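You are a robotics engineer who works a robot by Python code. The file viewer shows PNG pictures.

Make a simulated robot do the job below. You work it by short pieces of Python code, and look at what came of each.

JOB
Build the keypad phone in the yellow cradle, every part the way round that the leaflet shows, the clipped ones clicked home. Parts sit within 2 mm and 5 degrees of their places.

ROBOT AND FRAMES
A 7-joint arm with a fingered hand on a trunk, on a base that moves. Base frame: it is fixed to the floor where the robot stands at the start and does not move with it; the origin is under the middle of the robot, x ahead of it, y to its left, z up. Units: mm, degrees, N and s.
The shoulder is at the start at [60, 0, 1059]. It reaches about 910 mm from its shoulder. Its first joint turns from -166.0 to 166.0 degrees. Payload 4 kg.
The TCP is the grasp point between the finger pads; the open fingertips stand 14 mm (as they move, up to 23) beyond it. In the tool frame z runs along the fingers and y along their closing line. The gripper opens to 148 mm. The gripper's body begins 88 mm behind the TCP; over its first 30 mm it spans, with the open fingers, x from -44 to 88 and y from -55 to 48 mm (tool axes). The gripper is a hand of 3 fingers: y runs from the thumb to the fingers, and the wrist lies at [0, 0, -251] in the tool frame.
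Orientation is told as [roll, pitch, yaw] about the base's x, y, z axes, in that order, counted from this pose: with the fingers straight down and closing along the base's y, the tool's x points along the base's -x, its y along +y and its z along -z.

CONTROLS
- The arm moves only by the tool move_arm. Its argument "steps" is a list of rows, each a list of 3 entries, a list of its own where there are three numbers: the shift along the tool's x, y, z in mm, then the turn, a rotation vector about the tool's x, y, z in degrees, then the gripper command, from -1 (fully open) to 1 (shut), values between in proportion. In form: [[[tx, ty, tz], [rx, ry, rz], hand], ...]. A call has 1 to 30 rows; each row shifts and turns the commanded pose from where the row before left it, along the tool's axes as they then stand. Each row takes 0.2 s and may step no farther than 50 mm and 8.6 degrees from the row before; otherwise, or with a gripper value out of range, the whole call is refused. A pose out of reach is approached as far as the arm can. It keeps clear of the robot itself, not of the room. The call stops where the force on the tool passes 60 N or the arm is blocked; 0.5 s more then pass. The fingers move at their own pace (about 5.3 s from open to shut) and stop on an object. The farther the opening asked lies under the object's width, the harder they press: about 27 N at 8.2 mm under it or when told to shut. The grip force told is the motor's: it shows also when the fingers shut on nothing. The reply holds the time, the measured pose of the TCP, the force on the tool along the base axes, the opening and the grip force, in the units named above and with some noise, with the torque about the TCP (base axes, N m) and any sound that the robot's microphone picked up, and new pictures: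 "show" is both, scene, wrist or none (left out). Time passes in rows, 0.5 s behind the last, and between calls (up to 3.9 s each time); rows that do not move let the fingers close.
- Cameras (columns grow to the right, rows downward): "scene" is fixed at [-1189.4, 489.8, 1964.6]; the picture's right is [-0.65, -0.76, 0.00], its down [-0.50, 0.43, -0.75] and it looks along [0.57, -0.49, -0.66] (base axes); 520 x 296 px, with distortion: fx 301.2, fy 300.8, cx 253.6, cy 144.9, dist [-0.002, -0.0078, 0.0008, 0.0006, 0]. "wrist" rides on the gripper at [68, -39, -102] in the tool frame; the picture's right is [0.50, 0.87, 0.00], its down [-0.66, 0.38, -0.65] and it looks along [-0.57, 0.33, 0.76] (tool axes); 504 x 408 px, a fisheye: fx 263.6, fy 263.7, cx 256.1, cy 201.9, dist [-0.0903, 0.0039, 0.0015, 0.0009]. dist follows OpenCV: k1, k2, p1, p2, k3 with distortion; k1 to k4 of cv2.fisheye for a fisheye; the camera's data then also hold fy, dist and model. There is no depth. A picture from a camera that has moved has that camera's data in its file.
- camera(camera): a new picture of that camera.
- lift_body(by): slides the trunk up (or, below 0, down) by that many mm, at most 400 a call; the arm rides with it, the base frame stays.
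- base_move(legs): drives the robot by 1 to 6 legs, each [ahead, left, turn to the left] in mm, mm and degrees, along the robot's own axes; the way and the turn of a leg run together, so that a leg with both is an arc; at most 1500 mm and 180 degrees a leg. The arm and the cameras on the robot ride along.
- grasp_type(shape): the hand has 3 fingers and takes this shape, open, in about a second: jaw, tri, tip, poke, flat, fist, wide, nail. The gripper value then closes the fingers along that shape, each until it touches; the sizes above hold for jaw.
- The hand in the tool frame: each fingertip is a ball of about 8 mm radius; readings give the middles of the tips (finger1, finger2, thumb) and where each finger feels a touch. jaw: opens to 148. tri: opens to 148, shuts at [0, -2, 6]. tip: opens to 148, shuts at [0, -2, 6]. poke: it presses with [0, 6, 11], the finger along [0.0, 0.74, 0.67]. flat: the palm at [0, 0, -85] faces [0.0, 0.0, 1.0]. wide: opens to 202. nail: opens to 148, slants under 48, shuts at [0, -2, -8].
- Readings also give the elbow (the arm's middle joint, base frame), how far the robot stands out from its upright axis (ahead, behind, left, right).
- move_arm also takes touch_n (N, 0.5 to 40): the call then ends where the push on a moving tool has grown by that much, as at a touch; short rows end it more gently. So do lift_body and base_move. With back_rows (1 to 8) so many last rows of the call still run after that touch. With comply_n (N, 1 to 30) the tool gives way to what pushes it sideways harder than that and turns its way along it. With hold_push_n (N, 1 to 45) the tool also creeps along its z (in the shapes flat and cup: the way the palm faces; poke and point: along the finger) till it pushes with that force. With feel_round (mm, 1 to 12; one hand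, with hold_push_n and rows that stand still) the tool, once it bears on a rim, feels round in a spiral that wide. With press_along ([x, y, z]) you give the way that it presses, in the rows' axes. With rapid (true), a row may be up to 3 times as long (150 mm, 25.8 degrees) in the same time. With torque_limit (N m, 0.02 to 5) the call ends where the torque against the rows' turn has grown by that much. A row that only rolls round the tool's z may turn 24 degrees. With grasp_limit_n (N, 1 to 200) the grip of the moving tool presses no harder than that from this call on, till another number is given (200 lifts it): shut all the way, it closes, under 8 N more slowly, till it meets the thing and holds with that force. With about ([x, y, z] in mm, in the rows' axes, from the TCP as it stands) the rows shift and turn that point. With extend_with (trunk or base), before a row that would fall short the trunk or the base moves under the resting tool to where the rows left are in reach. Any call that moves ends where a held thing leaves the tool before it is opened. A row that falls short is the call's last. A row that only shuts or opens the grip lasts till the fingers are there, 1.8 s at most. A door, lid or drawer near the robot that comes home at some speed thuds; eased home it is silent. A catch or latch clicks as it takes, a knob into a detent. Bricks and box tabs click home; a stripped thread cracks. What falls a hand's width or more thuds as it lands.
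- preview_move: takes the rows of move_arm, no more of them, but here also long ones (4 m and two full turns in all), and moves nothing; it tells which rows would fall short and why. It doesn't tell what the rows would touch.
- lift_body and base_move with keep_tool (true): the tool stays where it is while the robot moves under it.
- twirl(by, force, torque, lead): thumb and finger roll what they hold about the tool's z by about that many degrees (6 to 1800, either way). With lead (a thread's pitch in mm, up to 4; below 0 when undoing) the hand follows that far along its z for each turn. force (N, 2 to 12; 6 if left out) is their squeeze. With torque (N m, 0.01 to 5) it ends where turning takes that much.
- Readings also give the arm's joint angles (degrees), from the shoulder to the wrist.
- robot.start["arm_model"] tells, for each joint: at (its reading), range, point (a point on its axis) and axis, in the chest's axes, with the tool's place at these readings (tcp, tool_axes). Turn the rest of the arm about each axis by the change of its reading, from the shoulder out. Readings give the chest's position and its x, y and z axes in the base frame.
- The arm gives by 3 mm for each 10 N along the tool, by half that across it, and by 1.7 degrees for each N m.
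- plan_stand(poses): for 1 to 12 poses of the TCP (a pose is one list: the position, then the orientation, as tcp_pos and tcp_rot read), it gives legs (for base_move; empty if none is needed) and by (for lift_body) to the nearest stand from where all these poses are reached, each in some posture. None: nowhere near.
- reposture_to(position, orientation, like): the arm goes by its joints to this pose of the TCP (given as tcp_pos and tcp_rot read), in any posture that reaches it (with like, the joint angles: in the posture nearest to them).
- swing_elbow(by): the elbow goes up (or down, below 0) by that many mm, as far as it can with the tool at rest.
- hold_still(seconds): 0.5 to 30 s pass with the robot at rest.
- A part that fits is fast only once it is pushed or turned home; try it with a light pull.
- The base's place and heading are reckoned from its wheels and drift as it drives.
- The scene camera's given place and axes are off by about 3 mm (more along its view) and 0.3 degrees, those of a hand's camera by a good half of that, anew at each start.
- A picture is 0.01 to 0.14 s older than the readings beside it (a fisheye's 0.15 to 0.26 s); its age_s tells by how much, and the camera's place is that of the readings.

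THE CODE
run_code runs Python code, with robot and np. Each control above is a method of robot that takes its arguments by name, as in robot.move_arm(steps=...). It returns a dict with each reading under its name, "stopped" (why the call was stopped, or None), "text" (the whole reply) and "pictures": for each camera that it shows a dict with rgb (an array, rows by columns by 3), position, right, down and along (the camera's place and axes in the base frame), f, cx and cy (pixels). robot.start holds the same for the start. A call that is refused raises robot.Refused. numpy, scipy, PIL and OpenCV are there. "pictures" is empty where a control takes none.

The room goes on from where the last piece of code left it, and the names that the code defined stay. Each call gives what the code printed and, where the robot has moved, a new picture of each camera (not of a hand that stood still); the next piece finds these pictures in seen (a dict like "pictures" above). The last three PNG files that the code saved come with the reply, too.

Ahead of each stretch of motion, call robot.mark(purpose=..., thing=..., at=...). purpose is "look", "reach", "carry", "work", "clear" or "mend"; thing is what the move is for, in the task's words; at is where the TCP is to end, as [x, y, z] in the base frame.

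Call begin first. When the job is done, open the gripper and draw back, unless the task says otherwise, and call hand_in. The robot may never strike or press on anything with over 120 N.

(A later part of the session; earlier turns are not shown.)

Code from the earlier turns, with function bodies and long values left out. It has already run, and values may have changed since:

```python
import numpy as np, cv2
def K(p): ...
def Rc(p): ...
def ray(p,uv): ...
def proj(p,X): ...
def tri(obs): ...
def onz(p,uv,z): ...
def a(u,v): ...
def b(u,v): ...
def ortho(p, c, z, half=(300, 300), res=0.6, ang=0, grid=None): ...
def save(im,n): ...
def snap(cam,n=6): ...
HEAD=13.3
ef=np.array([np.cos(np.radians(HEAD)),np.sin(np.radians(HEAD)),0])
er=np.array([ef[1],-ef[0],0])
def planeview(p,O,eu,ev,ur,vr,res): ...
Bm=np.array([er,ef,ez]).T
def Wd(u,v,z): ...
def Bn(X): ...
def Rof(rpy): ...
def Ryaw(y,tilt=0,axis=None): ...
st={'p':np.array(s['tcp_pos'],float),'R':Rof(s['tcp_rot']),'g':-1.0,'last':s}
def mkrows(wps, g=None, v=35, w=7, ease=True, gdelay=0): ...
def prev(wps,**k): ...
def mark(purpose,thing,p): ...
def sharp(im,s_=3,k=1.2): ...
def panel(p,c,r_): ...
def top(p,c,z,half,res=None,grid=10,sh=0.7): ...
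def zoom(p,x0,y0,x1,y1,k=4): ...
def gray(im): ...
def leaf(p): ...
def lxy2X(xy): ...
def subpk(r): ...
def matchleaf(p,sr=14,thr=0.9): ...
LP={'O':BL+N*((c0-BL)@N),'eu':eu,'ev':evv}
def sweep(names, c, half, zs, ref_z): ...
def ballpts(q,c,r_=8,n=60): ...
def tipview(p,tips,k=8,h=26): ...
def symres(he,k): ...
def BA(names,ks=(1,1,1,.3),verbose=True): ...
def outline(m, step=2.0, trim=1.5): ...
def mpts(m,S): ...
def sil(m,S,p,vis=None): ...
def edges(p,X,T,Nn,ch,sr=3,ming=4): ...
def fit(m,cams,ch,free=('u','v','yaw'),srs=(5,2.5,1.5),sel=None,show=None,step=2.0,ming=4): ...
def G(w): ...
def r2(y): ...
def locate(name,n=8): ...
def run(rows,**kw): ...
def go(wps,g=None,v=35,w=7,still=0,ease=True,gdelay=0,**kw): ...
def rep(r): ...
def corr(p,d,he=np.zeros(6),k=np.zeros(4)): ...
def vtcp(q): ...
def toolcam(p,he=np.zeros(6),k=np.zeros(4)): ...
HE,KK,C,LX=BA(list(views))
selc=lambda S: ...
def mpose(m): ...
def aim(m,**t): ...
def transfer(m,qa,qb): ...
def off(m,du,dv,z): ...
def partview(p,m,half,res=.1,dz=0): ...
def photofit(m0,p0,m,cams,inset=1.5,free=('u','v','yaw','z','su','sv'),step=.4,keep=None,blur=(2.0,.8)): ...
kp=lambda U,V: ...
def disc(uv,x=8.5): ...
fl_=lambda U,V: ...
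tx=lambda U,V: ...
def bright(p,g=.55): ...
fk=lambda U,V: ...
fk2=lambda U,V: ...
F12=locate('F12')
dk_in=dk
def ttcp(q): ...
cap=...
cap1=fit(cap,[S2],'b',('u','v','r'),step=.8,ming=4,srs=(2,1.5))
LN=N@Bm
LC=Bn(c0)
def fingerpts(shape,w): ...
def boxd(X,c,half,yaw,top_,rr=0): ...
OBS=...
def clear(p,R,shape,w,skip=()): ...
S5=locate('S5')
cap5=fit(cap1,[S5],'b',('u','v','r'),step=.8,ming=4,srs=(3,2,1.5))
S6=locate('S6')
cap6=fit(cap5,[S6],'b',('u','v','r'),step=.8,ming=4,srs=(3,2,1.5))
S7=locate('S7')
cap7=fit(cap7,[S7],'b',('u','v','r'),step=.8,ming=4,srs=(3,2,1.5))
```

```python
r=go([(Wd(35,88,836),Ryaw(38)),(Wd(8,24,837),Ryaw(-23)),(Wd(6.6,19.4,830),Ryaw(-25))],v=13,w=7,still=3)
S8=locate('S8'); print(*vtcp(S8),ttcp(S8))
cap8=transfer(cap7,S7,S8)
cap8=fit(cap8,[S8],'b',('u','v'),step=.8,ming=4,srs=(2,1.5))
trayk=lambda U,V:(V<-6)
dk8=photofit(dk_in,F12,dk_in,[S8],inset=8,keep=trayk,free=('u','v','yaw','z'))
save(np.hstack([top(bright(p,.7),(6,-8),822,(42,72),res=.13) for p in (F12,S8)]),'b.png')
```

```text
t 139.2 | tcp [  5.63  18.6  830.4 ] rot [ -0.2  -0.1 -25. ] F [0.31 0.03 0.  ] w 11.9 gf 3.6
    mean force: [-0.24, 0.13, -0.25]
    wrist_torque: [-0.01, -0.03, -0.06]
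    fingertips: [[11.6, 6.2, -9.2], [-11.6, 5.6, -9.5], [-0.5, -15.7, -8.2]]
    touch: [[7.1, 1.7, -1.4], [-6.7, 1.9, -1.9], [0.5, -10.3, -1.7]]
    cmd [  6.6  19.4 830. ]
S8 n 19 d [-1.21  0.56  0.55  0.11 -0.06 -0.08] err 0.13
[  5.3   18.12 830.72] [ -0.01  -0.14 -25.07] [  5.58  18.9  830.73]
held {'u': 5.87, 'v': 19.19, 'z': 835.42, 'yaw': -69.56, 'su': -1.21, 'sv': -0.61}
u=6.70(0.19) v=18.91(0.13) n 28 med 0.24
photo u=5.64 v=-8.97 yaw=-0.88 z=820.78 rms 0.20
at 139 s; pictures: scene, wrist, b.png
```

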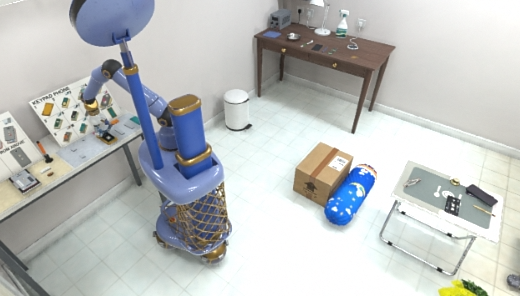

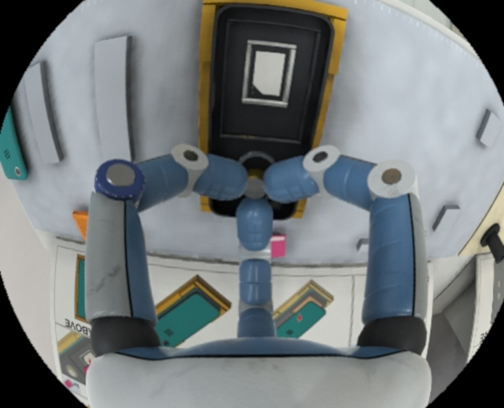

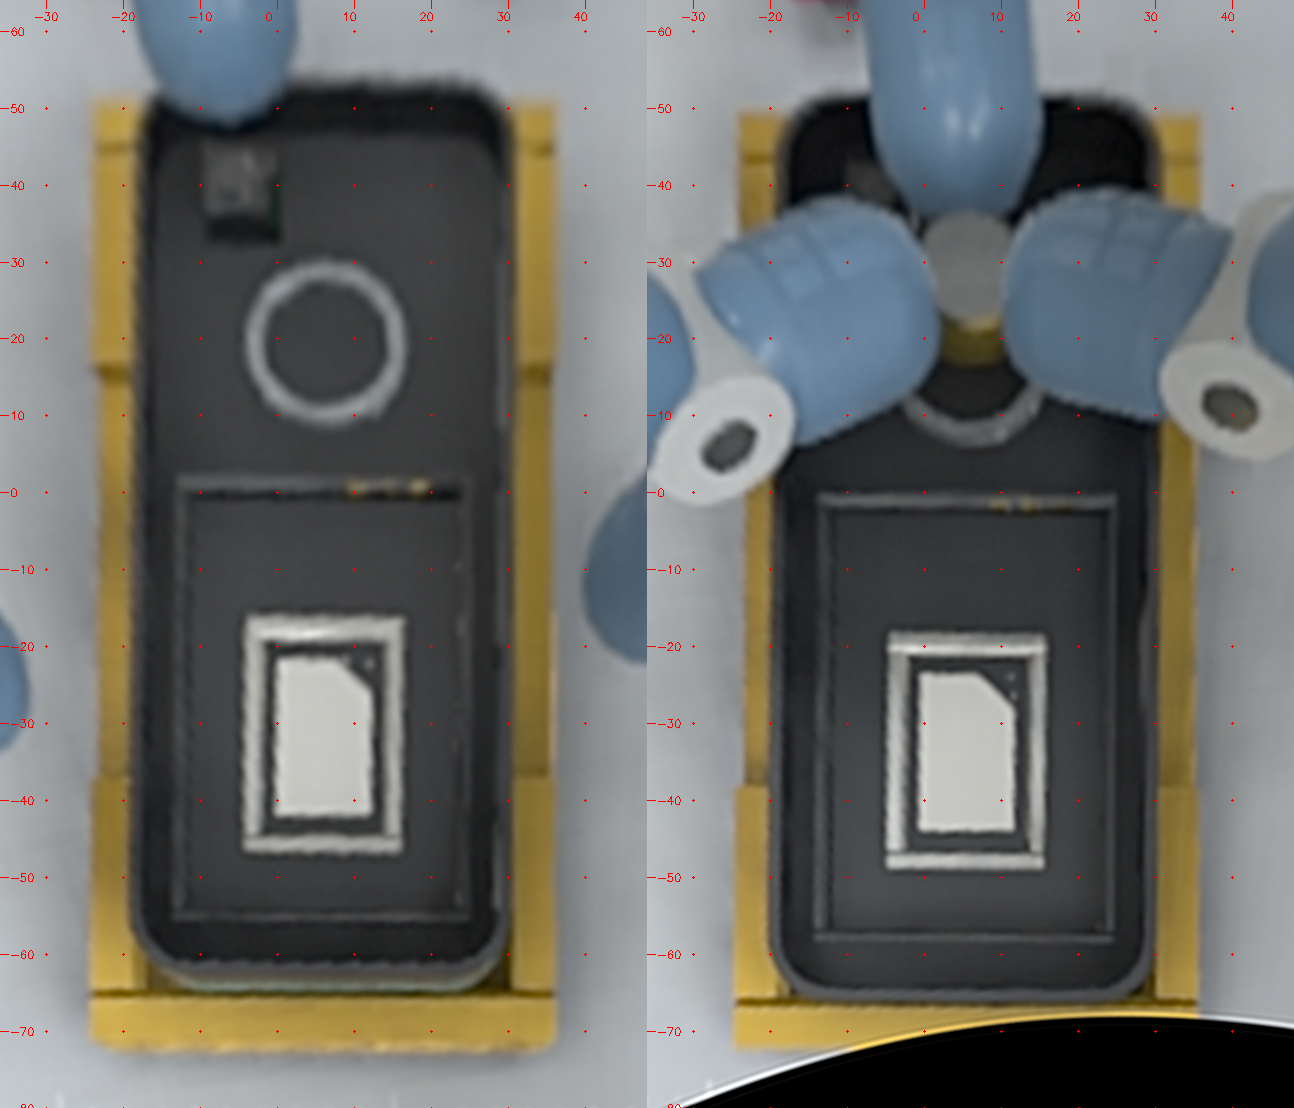

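```python
dL=0.35*er+2.35*ef
LX={i:x+dL for i,x in LX.items()}; LP['O']=LP['O']+dL; LC=LC+Bm.T@dL
p=st['p']-0.5*er-1.8*ef
mark('carry','speaker',p-[0,0,7])
r=go([(p-[0,0,2],None),(p-[0,0,10],None)],v=.9,ease=False,still=2,touch_n=1.5)
S9=locate('S9'); print(*vtcp(S9),ttcp(S9))
cap9=transfer({**cap8,'su':0,'sv':0},S8,S9)
cap9=fit(cap9,[S9],'b',('u','v'),step=.8,ming=4,srs=(2,1.5))
dk9=photofit(dk_in,F12,dk_in,[S9],inset=8,keep=trayk,free=('u','v','yaw','z'))
save(np.hstack([top(bright(p,.7),(6,15),822,(25,25),res=.08,grid=5) for p in (F12,S9)]),'b.png')
```

```text
t 141.7 | tcp [  5.61  16.76 825.2 ] rot [ -0.3  -0.1 -25. ] F [ 0.7 -1.4  1. ] w 10.3 gf 4.3
    wrist_torque: [-0.02, 0.01, 0.0]
    fingertips: [[10.3, 6.0, -7.7], [-10.6, 6.1, -8.5], [0.3, -14.2, -8.3]]
    touch: [[7.0, 3.3, -1.0], [-7.8, 1.4, -0.6], [-1.7, -13.3, -1.1]]
    stopped in row 10: the force on the tool changed by as much as was asked; the commanded pose now lies on the row's line, as far along as the tool got
    cmd [  6.1  17.6 825.2]
S9 n 17 d [-0.21  0.71 -0.51  0.01  0.06  0.07] err 0.12
[  5.27  17.43 824.77] [ -0.13  -0.1  -25.03] [  5.55  18.21 824.77]
held {'u': 6.65, 'v': 18.23, 'z': 829.47, 'yaw': -69.52, 'su': 0.09, 'sv': -0.09}
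u=6.44(0.21) v=17.50(0.10) n 37 med 0.27
photo u=5.73 v=-6.62 yaw=-0.77 z=821.12 rms 0.20
at 142 s; pictures: scene, wrist, b.png
```

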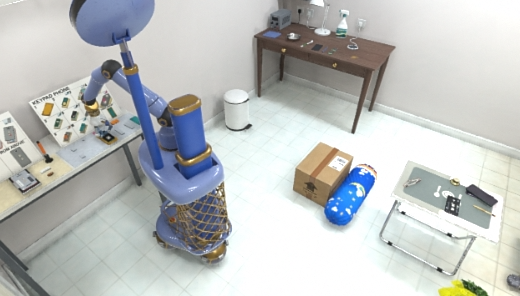

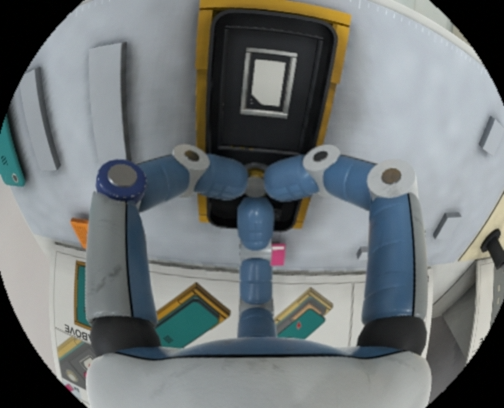

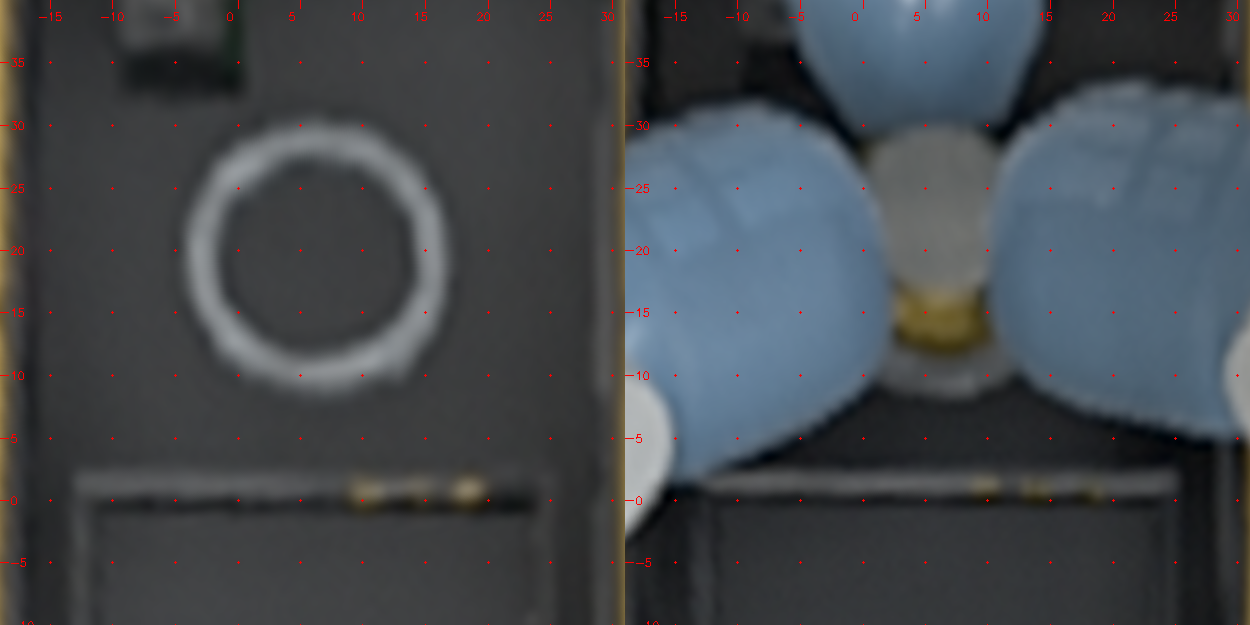

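```python
r=go([(st['p']+1.2*ef-[0,0,.2],None)],v=.6,ease=False,still=2)
S10=locate('S10'); print(*vtcp(S10),ttcp(S10))
cap10=fit(transfer(cap9,S9,S10),[S10],'b',('u','v'),step=.8,ming=4,srs=(2,1.5))
save(np.hstack([top(bright(p,.7),(6,15),822,(25,25),res=.08,grid=5) for p in (S9,S10)]),'b.png')
```

```text
t 142.7 | tcp [  6.19  18.37 825.  ] rot [ -0.2  -0.1 -25. ] F [0.57 0.69 0.5 ] w 11.4 gf 4.3
    mean force: [0.18, 0.03, -0.01]
    wrist_torque: [-0.01, -0.01, 0.0]
    fingertips: [[12.3, 5.8, -7.7], [-10.4, 6.0, -9.6], [0.0, -14.4, -9.6]]
    touch: [[6.9, 2.8, -1.2], [-7.4, 3.0, -1.4], [-0.4, -9.2, -2.1]]
    cmd [  6.1  18.8 825. ]
S10 n 17 d [ 0.35  0.48 -0.61 -0.02  0.02  0.01] err 0.1
[  5.48  18.79 824.55] [ -0.07  -0.09 -24.99] [  5.77  19.57 824.55]
held {'u': 6.66, 'v': 18.86, 'z': 829.25, 'yaw': -69.48, 'su': 0.04, 'sv': -0.08}
u=5.96(0.17) v=19.18(0.10) n 32 med 0.18
at 143 s; pictures: scene, wrist, b.png
```

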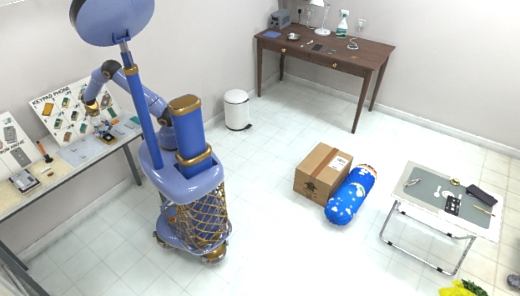

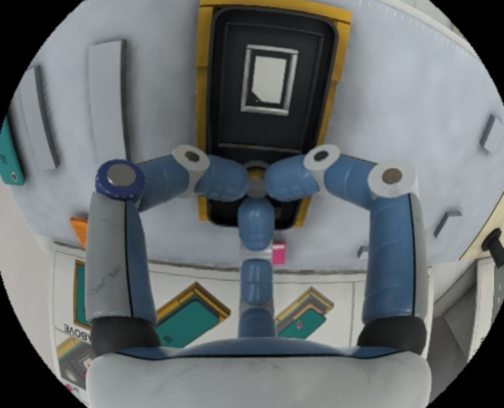

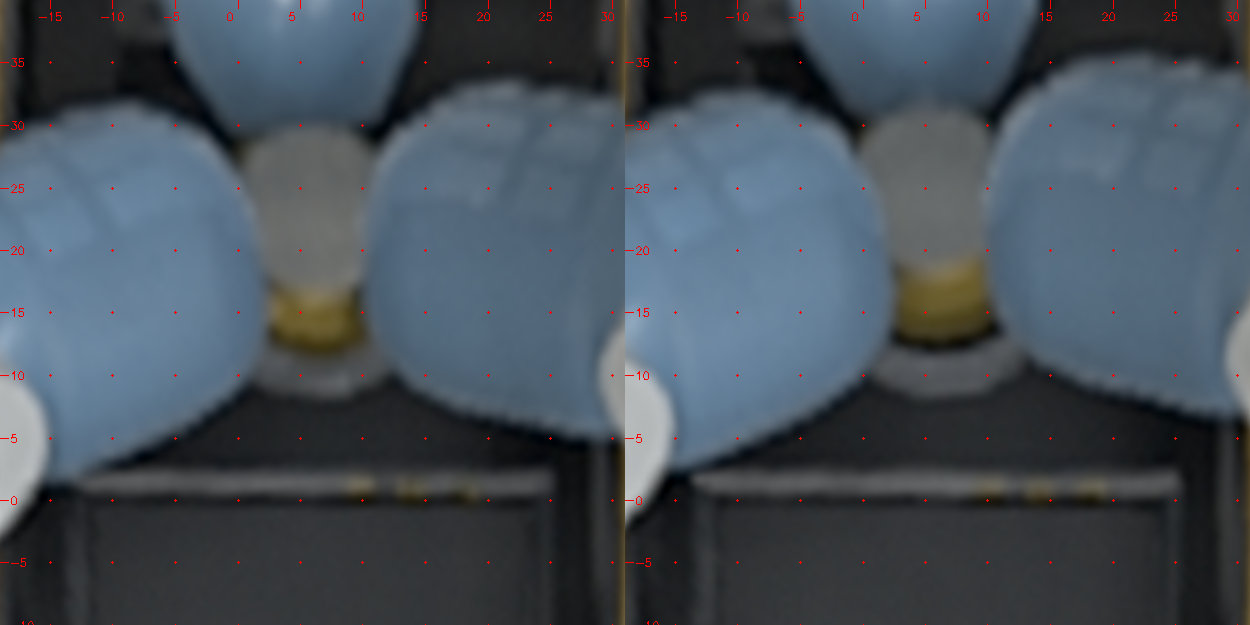

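```python
mark('clear','speaker',st['p']+[0,0,18])
r=go([(st['p']+.2*er-[0,0,.7],None)],v=.4,ease=False,g=G(21),gdelay=3,still=2)
r=go([(st['p']+[0,0,5],None),(st['p']+[0,0,20],None)],v=8,still=2,g=G(40),gdelay=2,grasp_limit_n=8)
S11=locate('S11'); print(*vtcp(S11),ttcp(S11))
cap11=fit({**cap,'u':6.3,'v':19.3,'z':825.7,'r':6,'w':12,'l':12},[S11],'b',('u','v','r'),step=.8,ming=4,srs=(3,2,1.5))
save(np.hstack([top(bright(p,.7),(6,15),z,(25,25),res=.08,grid=5) for p,z in ((S11,822),(S11,825.7))]),'b.png')
```

```text
t 144.4 | tcp [  5.83  18.56 825.  ] rot [ -0.2  -0.1 -25. ] F [-0.36 -0.64  5.4 ] w 21.5 gf 0.0
    mean force: [-0.18, 0.1, 3.42]
    wrist_torque: [-0.04, 0.02, 0.02]
    fingertips: [[15.0, 7.6, -8.6], [-14.6, 7.9, -8.6], [-0.1, -19.8, -8.6]]
    touch: [[22.1, 13.6, -4.4], [-23.7, 13.5, -2.6], [-1.2, -25.8, -2.9]]
    cmd [  6.3  18.8 824.3]
t 145.7 | tcp [  5.6   18.92 843.8 ] rot [ -0.2  -0.1 -25. ] F [-0.15  0.24  0.8 ] w 39.2 gf 0.2
    mean force: [-0.1, 0.17, 0.24]
    wrist_torque: [-0.01, 0.01, -0.03]
    fingertips: [[24.7, 14.3, -8.0], [-24.0, 13.8, -8.1], [0.1, -28.6, -7.9]]
    cmd [  6.3  18.8 844.3]
S11 n 24 d [ 0.09  0.58 -0.27  0.08  0.02 -0.03] err 0.18
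[  4.92  19.26 843.8 ] [ -0.06  -0.09 -24.99] [  5.2   20.04 843.8 ]
u=5.89(0.12) v=20.88(0.09) r=6.50(0.07) n 71 med 0.24
at 146 s; pictures: scene, wrist, b.png
```

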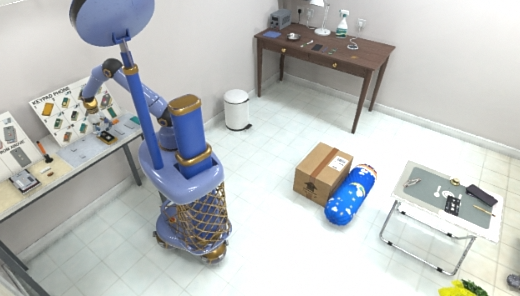

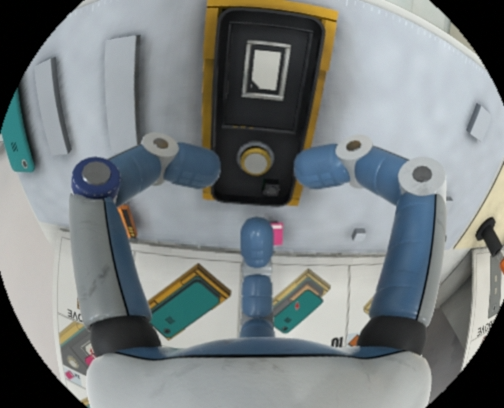

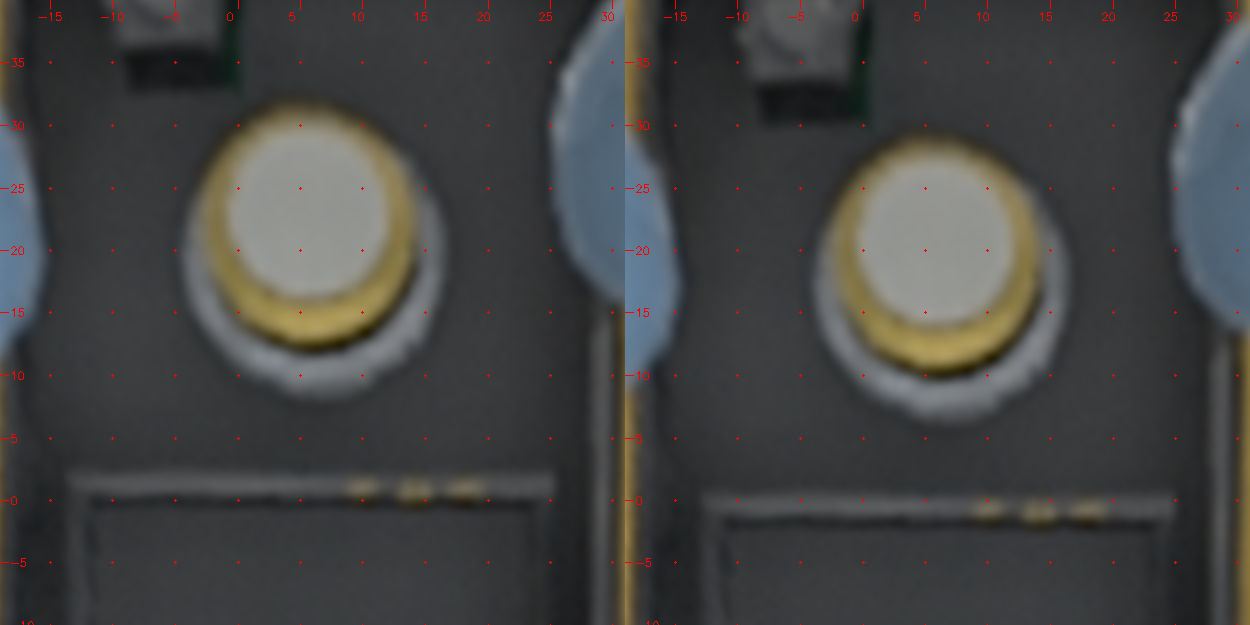

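```python
p=st['p']+0.8*er+0.2*ef
mark('work','speaker',[p[0],p[1],825])
r=go([([p[0],p[1],833],None)],v=2,g=G(0.5),still=2,grasp_limit_n=8)
r=go([([p[0],p[1],821.5],None)],v=.8,ease=False,touch_n=7,still=2)
S12=locate('S12'); print(*vtcp(S12),ttcp(S12))
save(np.hstack([top(bright(p,.7),(6,15),z,(25,25),res=.08,grid=5) for p,z in ((S11,822),(S12,822))]),'b.png')
```

```text
t 149.1 | tcp [  7.52  19.19 832.4 ] rot [ -0.2  -0.1 -25. ] F [-0.41 -0.42  0.3 ] w 0.2 gf 2.8
    mean force: [-0.15, -0.03, 0.02]
    wrist_torque: [0.0, -0.02, -0.03]
    fingertips: [[6.1, 2.5, -7.3], [-6.1, 2.5, -6.7], [0.0, -7.7, -8.0]]
    cmd [  7.1  19.  833. ]
t 152.1 | tcp [  7.33  18.41 826.7 ] rot [ -0.2  -0.1 -25. ] F [ 0.29 -0.07  2.1 ] w 0.2 gf 3.1
    wrist_torque: [-0.01, 0.01, 0.04]
    fingertips: [[6.9, 3.7, -8.2], [-6.6, 2.4, -7.3], [-0.8, -7.8, -9.3]]
    stopped in row 12: the force on the tool changed by as much as was asked; the commanded pose now lies on the row's line, as far along as the tool got
    cmd [  7.1  19.  826.7]
S12 n 17 d [ 0.31  0.94  0.02  0.05 -0.07  0.04] err 0.14
[  6.29  19.12 826.65] [  0.01  -0.12 -24.91] [  6.58  19.9  826.66]
at 152 s; pictures: scene, wrist, b.png
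```

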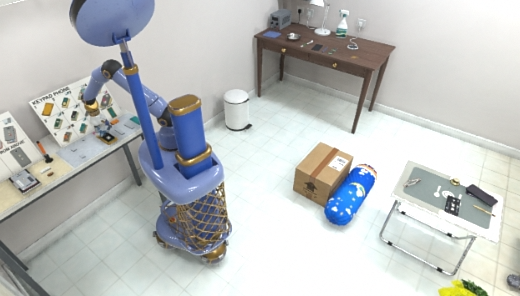

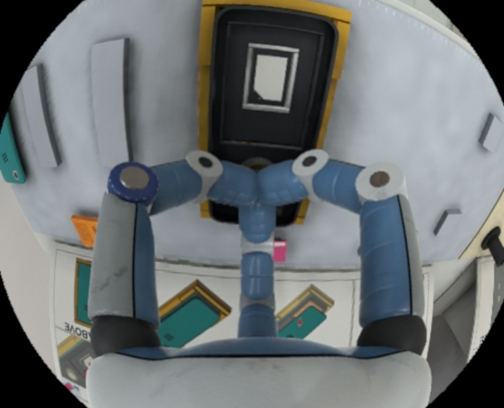

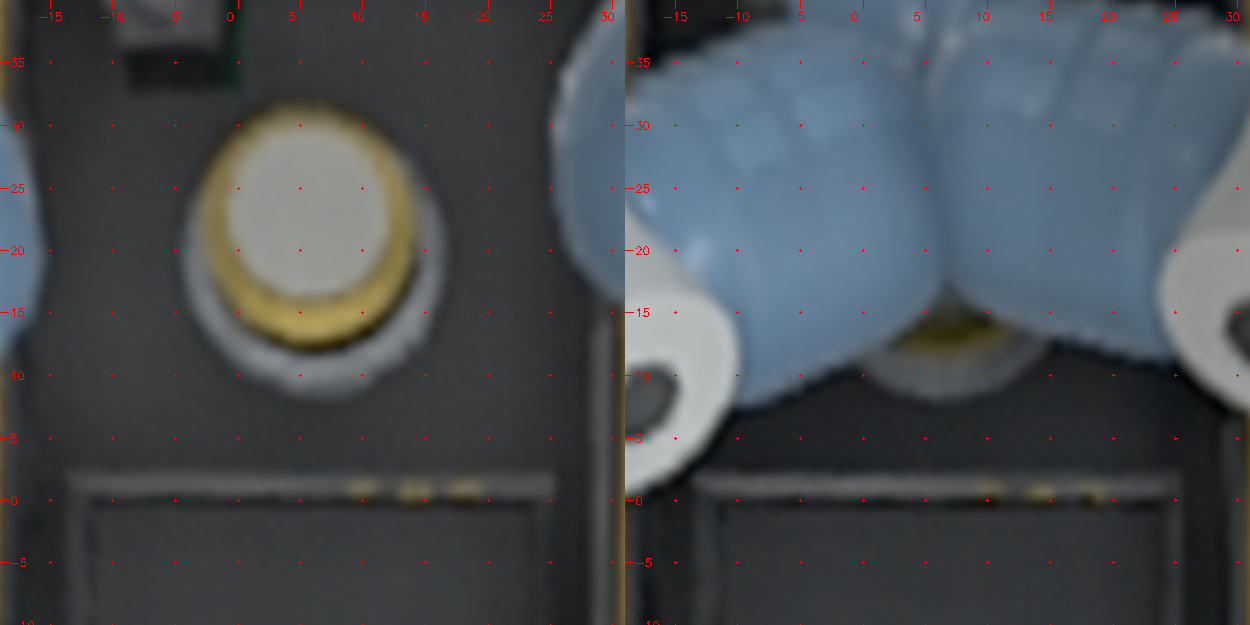

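```python
mark('clear','speaker',st['p']+[0,0,25])
r=go([(st['p']+[0,0,25]+8*ef-3*er,None)],v=9,g=G(50),gdelay=1)
r=robot.grasp_type(shape='tip'); st['g']=-1.; rep(r)
S13=locate('S13'); print(*vtcp(S13),ttcp(S13))
cap13=fit({**cap,'u':6.3,'v':19.3,'z':826,'r':6,'w':12,'l':12},[S13],'b',('u','v','r'),step=.8,ming=4,srs=(3,2,1.5))
save(np.hstack([top(bright(p,.7),(6,15),z,(25,25),res=.08,grid=5) for p,z in ((S13,822),(S13,826))]),'b.png')
```

```text
t 153.3 | tcp [  4.63  26.55 851.7 ] rot [ -0.2  -0.1 -25. ] F [-0.08  0.53 -0.4 ] w 49.5 gf 0.0
    wrist_torque: [-0.01, 0.0, 0.02]
    fingertips: [[29.5, 16.3, -7.2], [-29.2, 18.6, -7.0], [0.1, -33.5, -6.2]]
    cmd [  4.1  27.  851.7]
t 154.2 | tcp [  4.63  26.55 851.5 ] rot [ -0.2  -0.1 -25. ] F [-0.18  0.56 -0.3 ] w 139.2 gf 0.0
    wrist_torque: [-0.01, 0.05, -0.01]
    fingertips: [[69.5, 39.7, 5.6], [-68.7, 40.5, 5.2], [-0.3, -80.4, 6.4]]
S13 n 30 d [ 0.47  0.96 -0.36 -0.   -0.05 -0.02] err 0.16
[  3.09  27.3  850.98] [ -0.05  -0.08 -24.99] [  3.37  28.08 850.98]
u=6.17(0.05) v=19.04(0.07) r=6.13(0.04) n 71 med 0.08
at 154 s; pictures: scene, wrist, b.png
```

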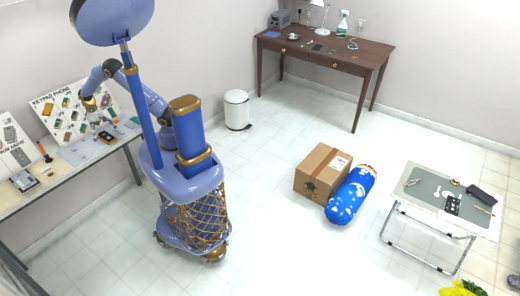

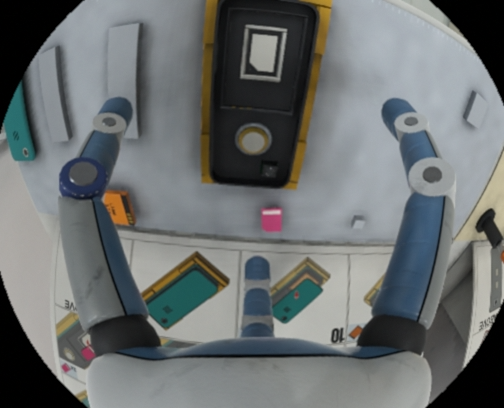

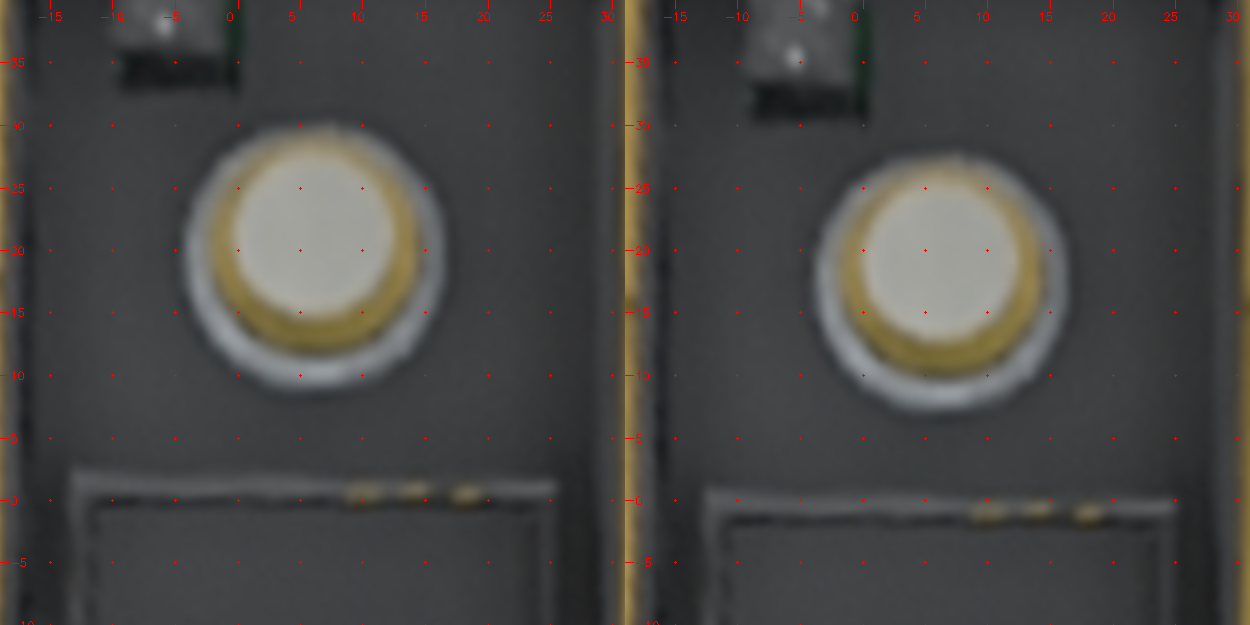

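```python
sim=dict(u=-14,v=92.3,yaw=7.4,w=15,l=25,r=0,z=811.3,h=0)
stripe=fit(dict(u=-12.7,v=83,yaw=7.4,w=13,l=3.5,r=0,z=811.3),[C[n] for n in('S2','S3','S4','D10','A1','E1','A11','S13','E8')],'g',('u','v','w','l','z'),step=.7,ming=8,srs=(3,2,1.5))
names=['S2','S4','D10','A1','S13','E1']
save(np.vstack([np.hstack([top(C[n],(-14,92),stripe['z'],(20,22),res=.1,grid=5) for n in names[i:i+3]]) for i in(0,3)]),'a.png')
OBS['leaf']=lambda X:(X-LC)@LN
for w in(26,18): print(clear((-14.6,97,817.5),Ryaw(-22.6),'tip',w),clear((-14,90,817.5),Ryaw(-22.6),'tip',w))
```

```text
u=-27.62(25.00) v=82.39(25.00) w=13.96(25.00) l=3.75(25.00) z=810.50(25.00) n 5 med 0.00
{'leaf': 0.3, 'cradle': 18.3, 'phone': 26.7, 'sim': 2.7, 'bat': 71.1} {'leaf': 6.4, 'cradle': 11.7, 'phone': 20.1, 'sim': -1.8, 'bat': 70.6}
{'leaf': 2.1, 'cradle': 19.4, 'phone': 27.7, 'sim': -0.8, 'bat': 72.6} {'leaf': 8.2, 'cradle': 12.7, 'phone': 21.0, 'sim': -5.8, 'bat': 72.1}
at 154 s; pictures: a.png
```

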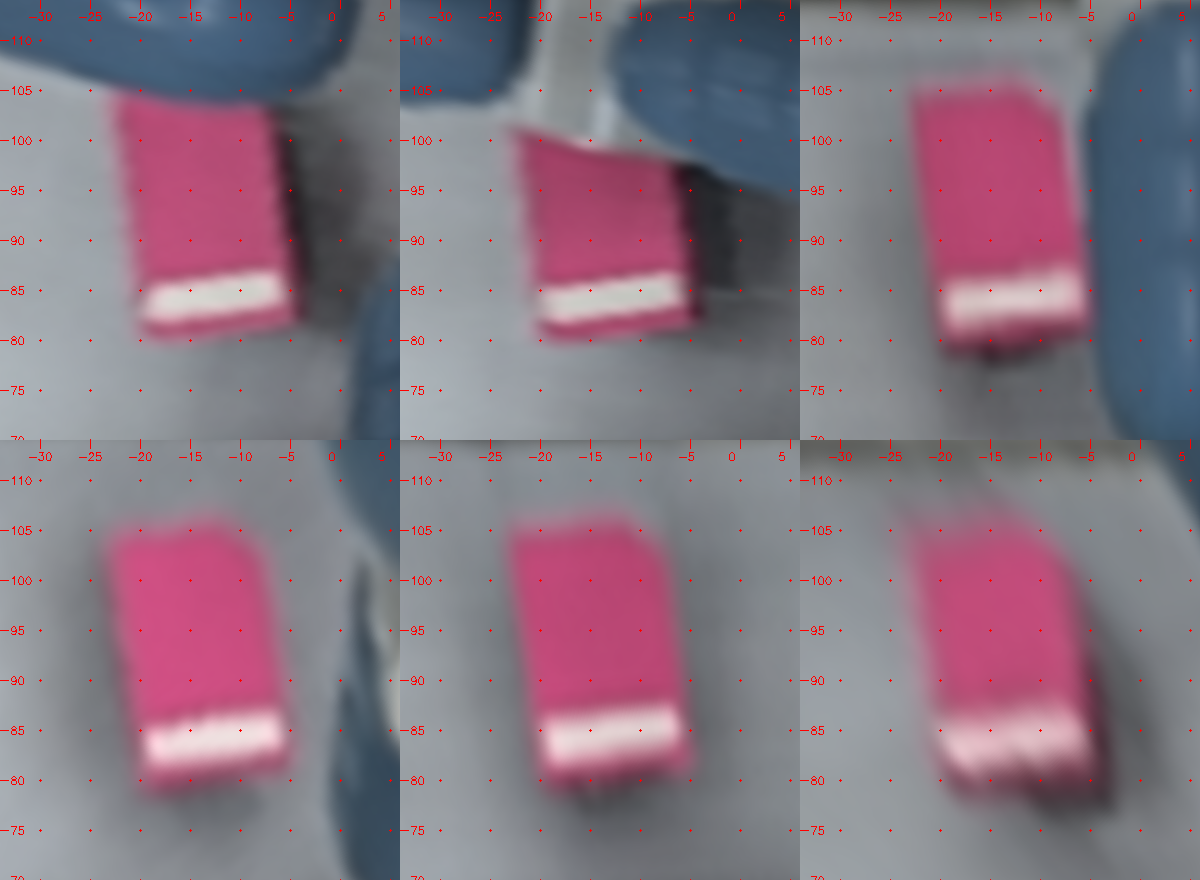

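```python
sim=dict(u=-13.95,v=93.2,yaw=7.4,w=15,l=25,r=0,z=810.55,h=0)
Rs_=Ryaw(-22.6,2)
tp=off(sim,0,3.6,817.3)+0.6*er-0.6*ef
mark('reach','SIM card',tp)
r=go([(Wd(-2,52,851),Ryaw(-24)),([tp[0],tp[1],846],Rs_),([tp[0],tp[1],830],None)],g=G(24),v=4.2,still=3,grasp_limit_n=8)
M1=locate('M1'); print(*vtcp(M1),ttcp(M1))
m1=fit(sim,[M1],'pink',('u','v','yaw','w','l'),step=1,ming=5,sel=lambda S:(S[:,0]!=3)&~((S[:,0]==0)&(abs(S[:,1])>.55))&~((S[:,0]==1)&(S[:,1]<-.2))&~((S[:,0]==2)&(S[:,1]>.4)),srs=(3,2,1.5))
save(top(M1,(-14,93),810.55,(26,24),res=.06,grid=5),'a.png')
```

```text
t 159.3 | tcp [-12.44  96.04 828.5 ] rot [  0.7  -1.6 -22.9] F [-0.05 -0.19 -0.1 ] w 22.5 gf 0.0
    mean force: [-0.15, -0.06, -0.15]
    wrist_torque: [0.0, 0.0, 0.01]
    fingertips: [[17.2, 10.2, 5.5], [-17.6, 10.1, 6.0], [-0.6, -19.8, 6.1]]
    cmd [-13.81  96.17 830.  ]
M1 n 28 d [ 0.8   1.44 -0.91  0.01  0.01 -0.09] err 0.12
[-13.84  97.48 828.59] [  0.78  -1.6  -23.09] [-13.58  98.27 828.62]
u=-14.08(1.49) v=93.13(11.08) yaw=7.65(0.69) w=15.25(0.12) l=27.00(22.36) n 42 med 0.07
at 159 s; pictures: scene, wrist, a.png
```

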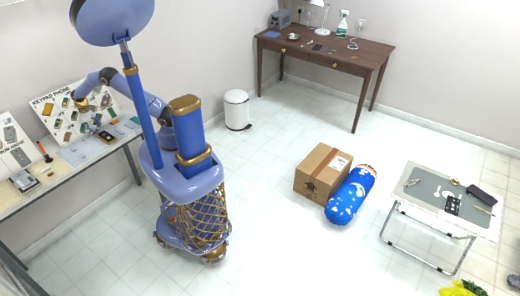

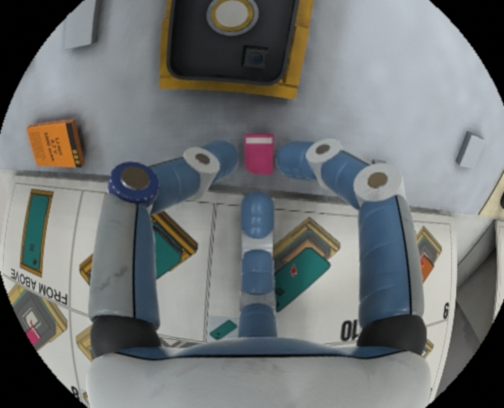

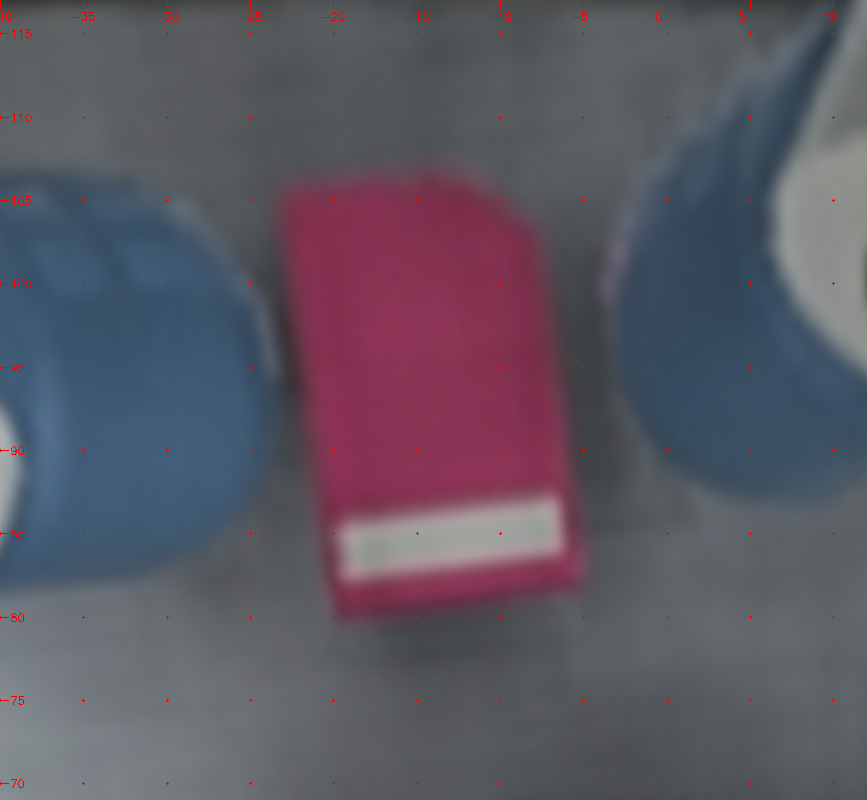

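```python
m1={**sim,'u':-14.15,'v':93.8,'yaw':7.6}
p=st['p']-1.0*er-0.5*ef
r=go([([p[0],p[1],827],Ryaw(-22.3,2)),([p[0],p[1],815.5],None)],v=1.2,ease=False,touch_n=2,still=2)
M2=locate('M2'); print(*vtcp(M2),ttcp(M2))
m2=photofit({**m1,'w':19,'l':29},M1,{**m1,'w':19,'l':29},[M2],inset=.5,step=.25,free=('u','v','yaw'),blur=(1.2,.6))
save(top(M2,(-14,93),810.55,(26,24),res=.06,grid=5),'a.png')
```

```text
t 161.7 | tcp [-14.28  95.65 821.7 ] rot [  0.8  -1.7 -22.4] F [-0.15 -1.51  0.1 ] w 22.5 gf 0.1
    wrist_torque: [0.02, -0.06, 0.0]
    fingertips: [[17.2, 10.2, 5.5], [-17.6, 10.1, 6.0], [-0.6, -19.8, 6.1]]
    touch: [-, [-38.1, 21.2, -3.9], -]
    stopped in row 9: the force on the tool changed by as much as was asked; the commanded pose now lies on the row's line, as far along as the tool got
    cmd [-14.81  95.67 821.7 ]
M2 n 27 d [ 0.42  0.9  -0.69  0.    0.03 -0.09] err 0.12
[-14.98  96.01 821.21] [  0.79  -1.64 -22.53] [-14.73  96.8  821.23]
photo u=-14.29 v=93.16 yaw=8.88 rms 0.44
at 162 s; pictures: scene, wrist, a.png
```

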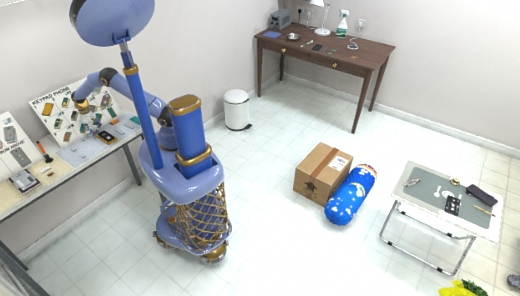

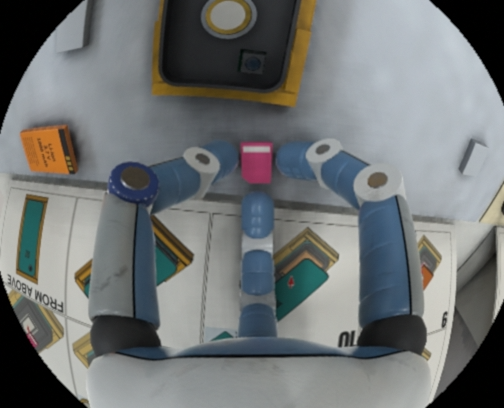

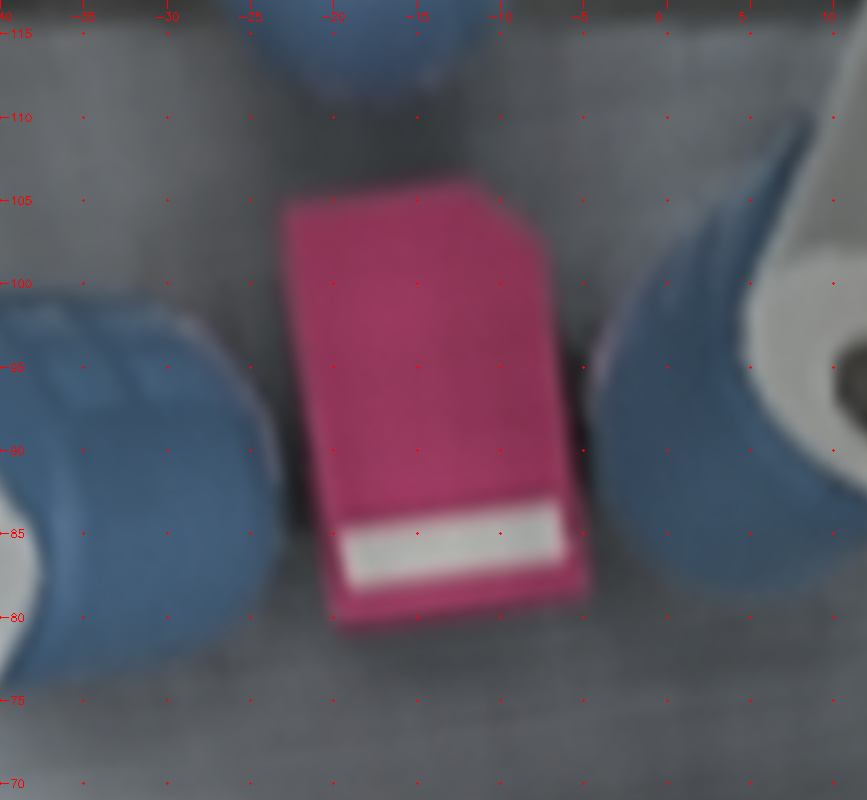

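```python
for nm,uv,tip in(('now',(201,158),(-19.8,6)),('10',(215,164.5),(-13,6)),('47',(180.5,152),(-31,5.5))):
    X=disc(uv); print(nm,X,np.hypot(tip[0]-X[1],tip[1]-X[2]),np.degrees(np.arctan2(tip[0]-X[1],tip[1]-X[2])))
print(disc((133,179),10))
save(zoom(M2,100,120,410,350,4),'a.png')
Rn=Rof(vtcp(M2)[1]+[0,0,HEAD]); Xt=Bn(Wd(*ttcp(M2))+Rn@np.array([-38.1,21.2,-3.9])); print(Xt,OBS['leaf'](Xt[None]),clear(ttcp(M2),Rn,'tip',23.6))
save(np.vstack([top(p,(20,115),802.4,(130,22),res=.22,grid=10) for p in (C['D10'],S13,M1,M2)]),'b.png')
```

```text
now [  8.5  -30.78 -15.2 ] 23.875996363703038 27.373176728232238
10 [  8.5  -24.5  -15.33] 24.23122648577746 28.344297379656528
47 [  8.5  -39.38 -17.25] 24.241761199369765 20.227977986260267
[ 10.   -49.94 -43.62]
[-19.71 139.97 826.51] [0.29] {'leaf': 4.8, 'cradle': 19.1, 'phone': 27.3, 'sim': 2.2, 'bat': 73.2}
at 162 s; pictures: a.png, b.png
```

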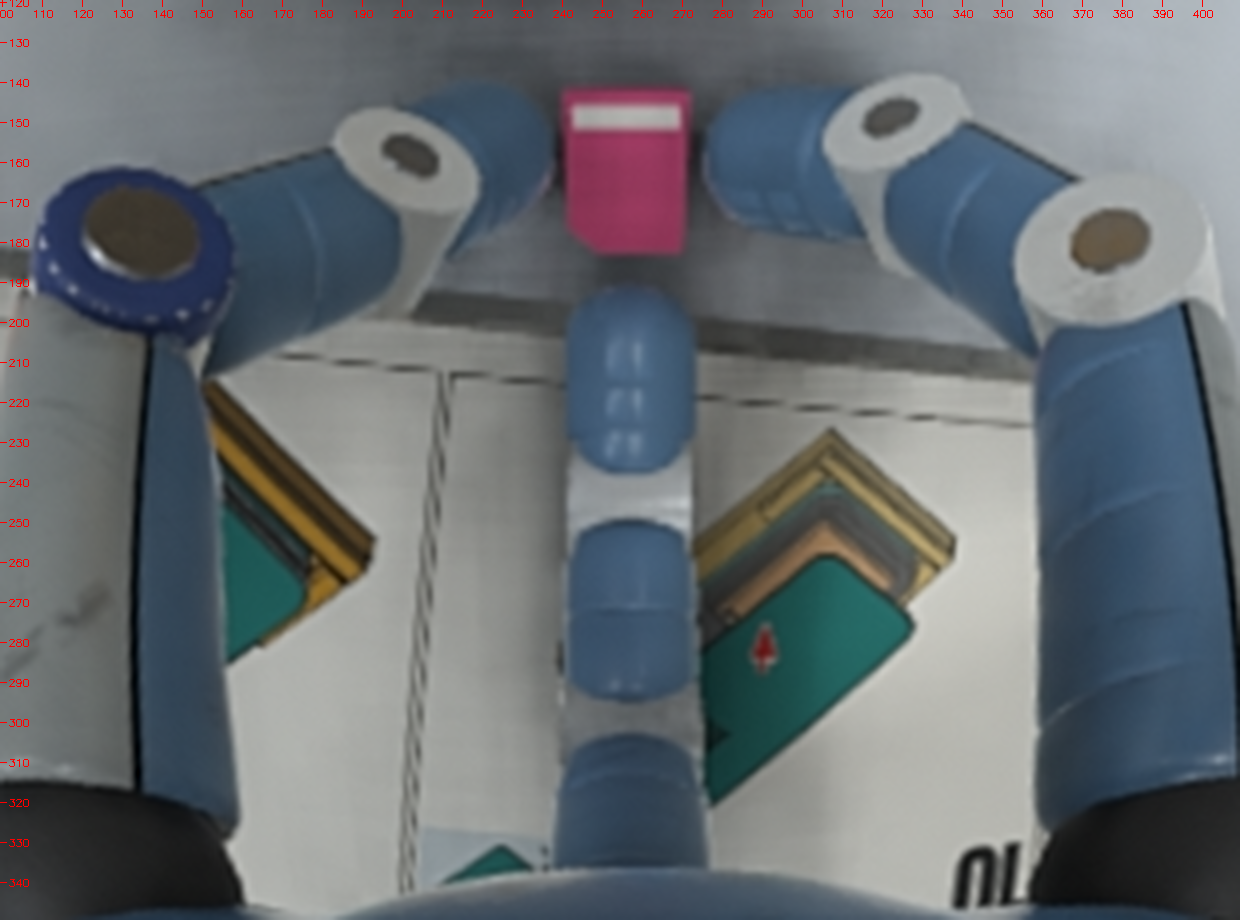

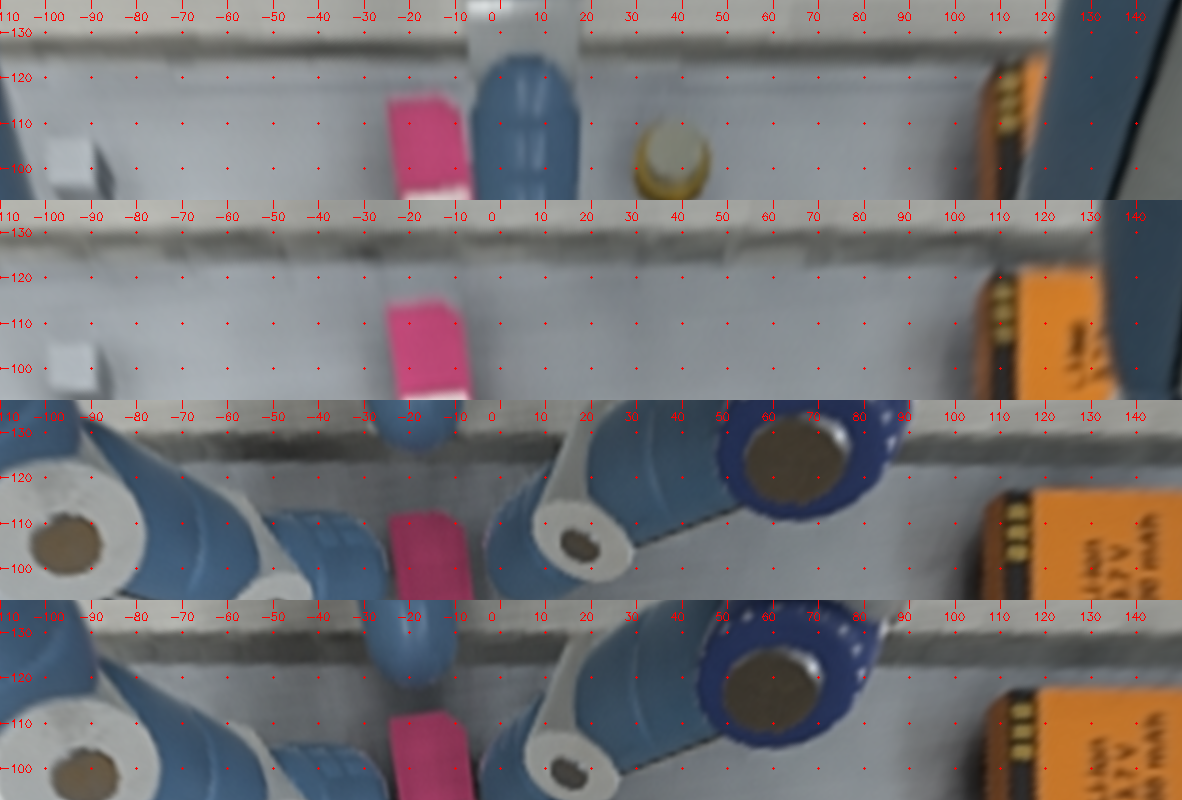

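```python
p=st['p']+0.3*er-0.9*ef
r=go([(p,Ryaw(-22.3,3))],g=G(20),still=2,v=1,ease=False)
r=go([([p[0],p[1],815.5],None)],v=.8,ease=False,touch_n=2,still=2)
M3=locate('M3'); print(*vtcp(M3),ttcp(M3))
simk=lambda U,V:(V<-6)|(V>7)
big=lambda m:{**m,'w':17,'l':29}
m3=photofit(big(m1),M1,big(m1),[M3],inset=.3,step=.25,free=('u','v','yaw'),blur=(1.2,.6),keep=simk)
save(top(M3,(-14,93),810.55,(26,24),res=.06,grid=5),'a.png')
```

```text
t 162.7 | tcp [-13.23  94.89 821.7 ] rot [  1.1  -2.8 -22.5] F [ 0.17  0.27 -0.5 ] w 19.0 gf 0.0
    mean force: [0.1, -0.23, 0.03]
    wrist_torque: [-0.02, -0.02, 0.03]
    fingertips: [[16.0, 9.3, 5.8], [-14.9, 8.6, 6.4], [0.2, -18.7, 5.9]]
    cmd [-14.51  94.77 821.7 ]
t 164.3 | tcp [-12.94  95.23 818.4 ] rot [  1.   -2.7 -22.4] F [ 0.06 -0.63  1.3 ] w 18.9 gf 0.0
    wrist_torque: [-0.02, 0.02, -0.04]
    fingertips: [[16.0, 9.3, 5.8], [-14.9, 8.6, 6.4], [0.1, -17.6, 6.3]]
    touch: [-, -, [4.8, -18.9, 15.0]]
    stopped in row 6: the force on the tool changed by as much as was asked; the commanded pose now lies on the row's line, as far along as the tool got
    cmd [-14.51  94.77 818.4 ]
M3 n 26 d [ 0.02  1.1  -0.11 -0.04 -0.01 -0.09] err 0.12
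[-14.64  95.55 818.55] [  1.03  -2.79 -22.49] [-14.39  96.33 818.59]
photo u=-11.36 v=93.47 yaw=-8.30 rms 0.48
at 164 s; pictures: scene, wrist, a.png
```

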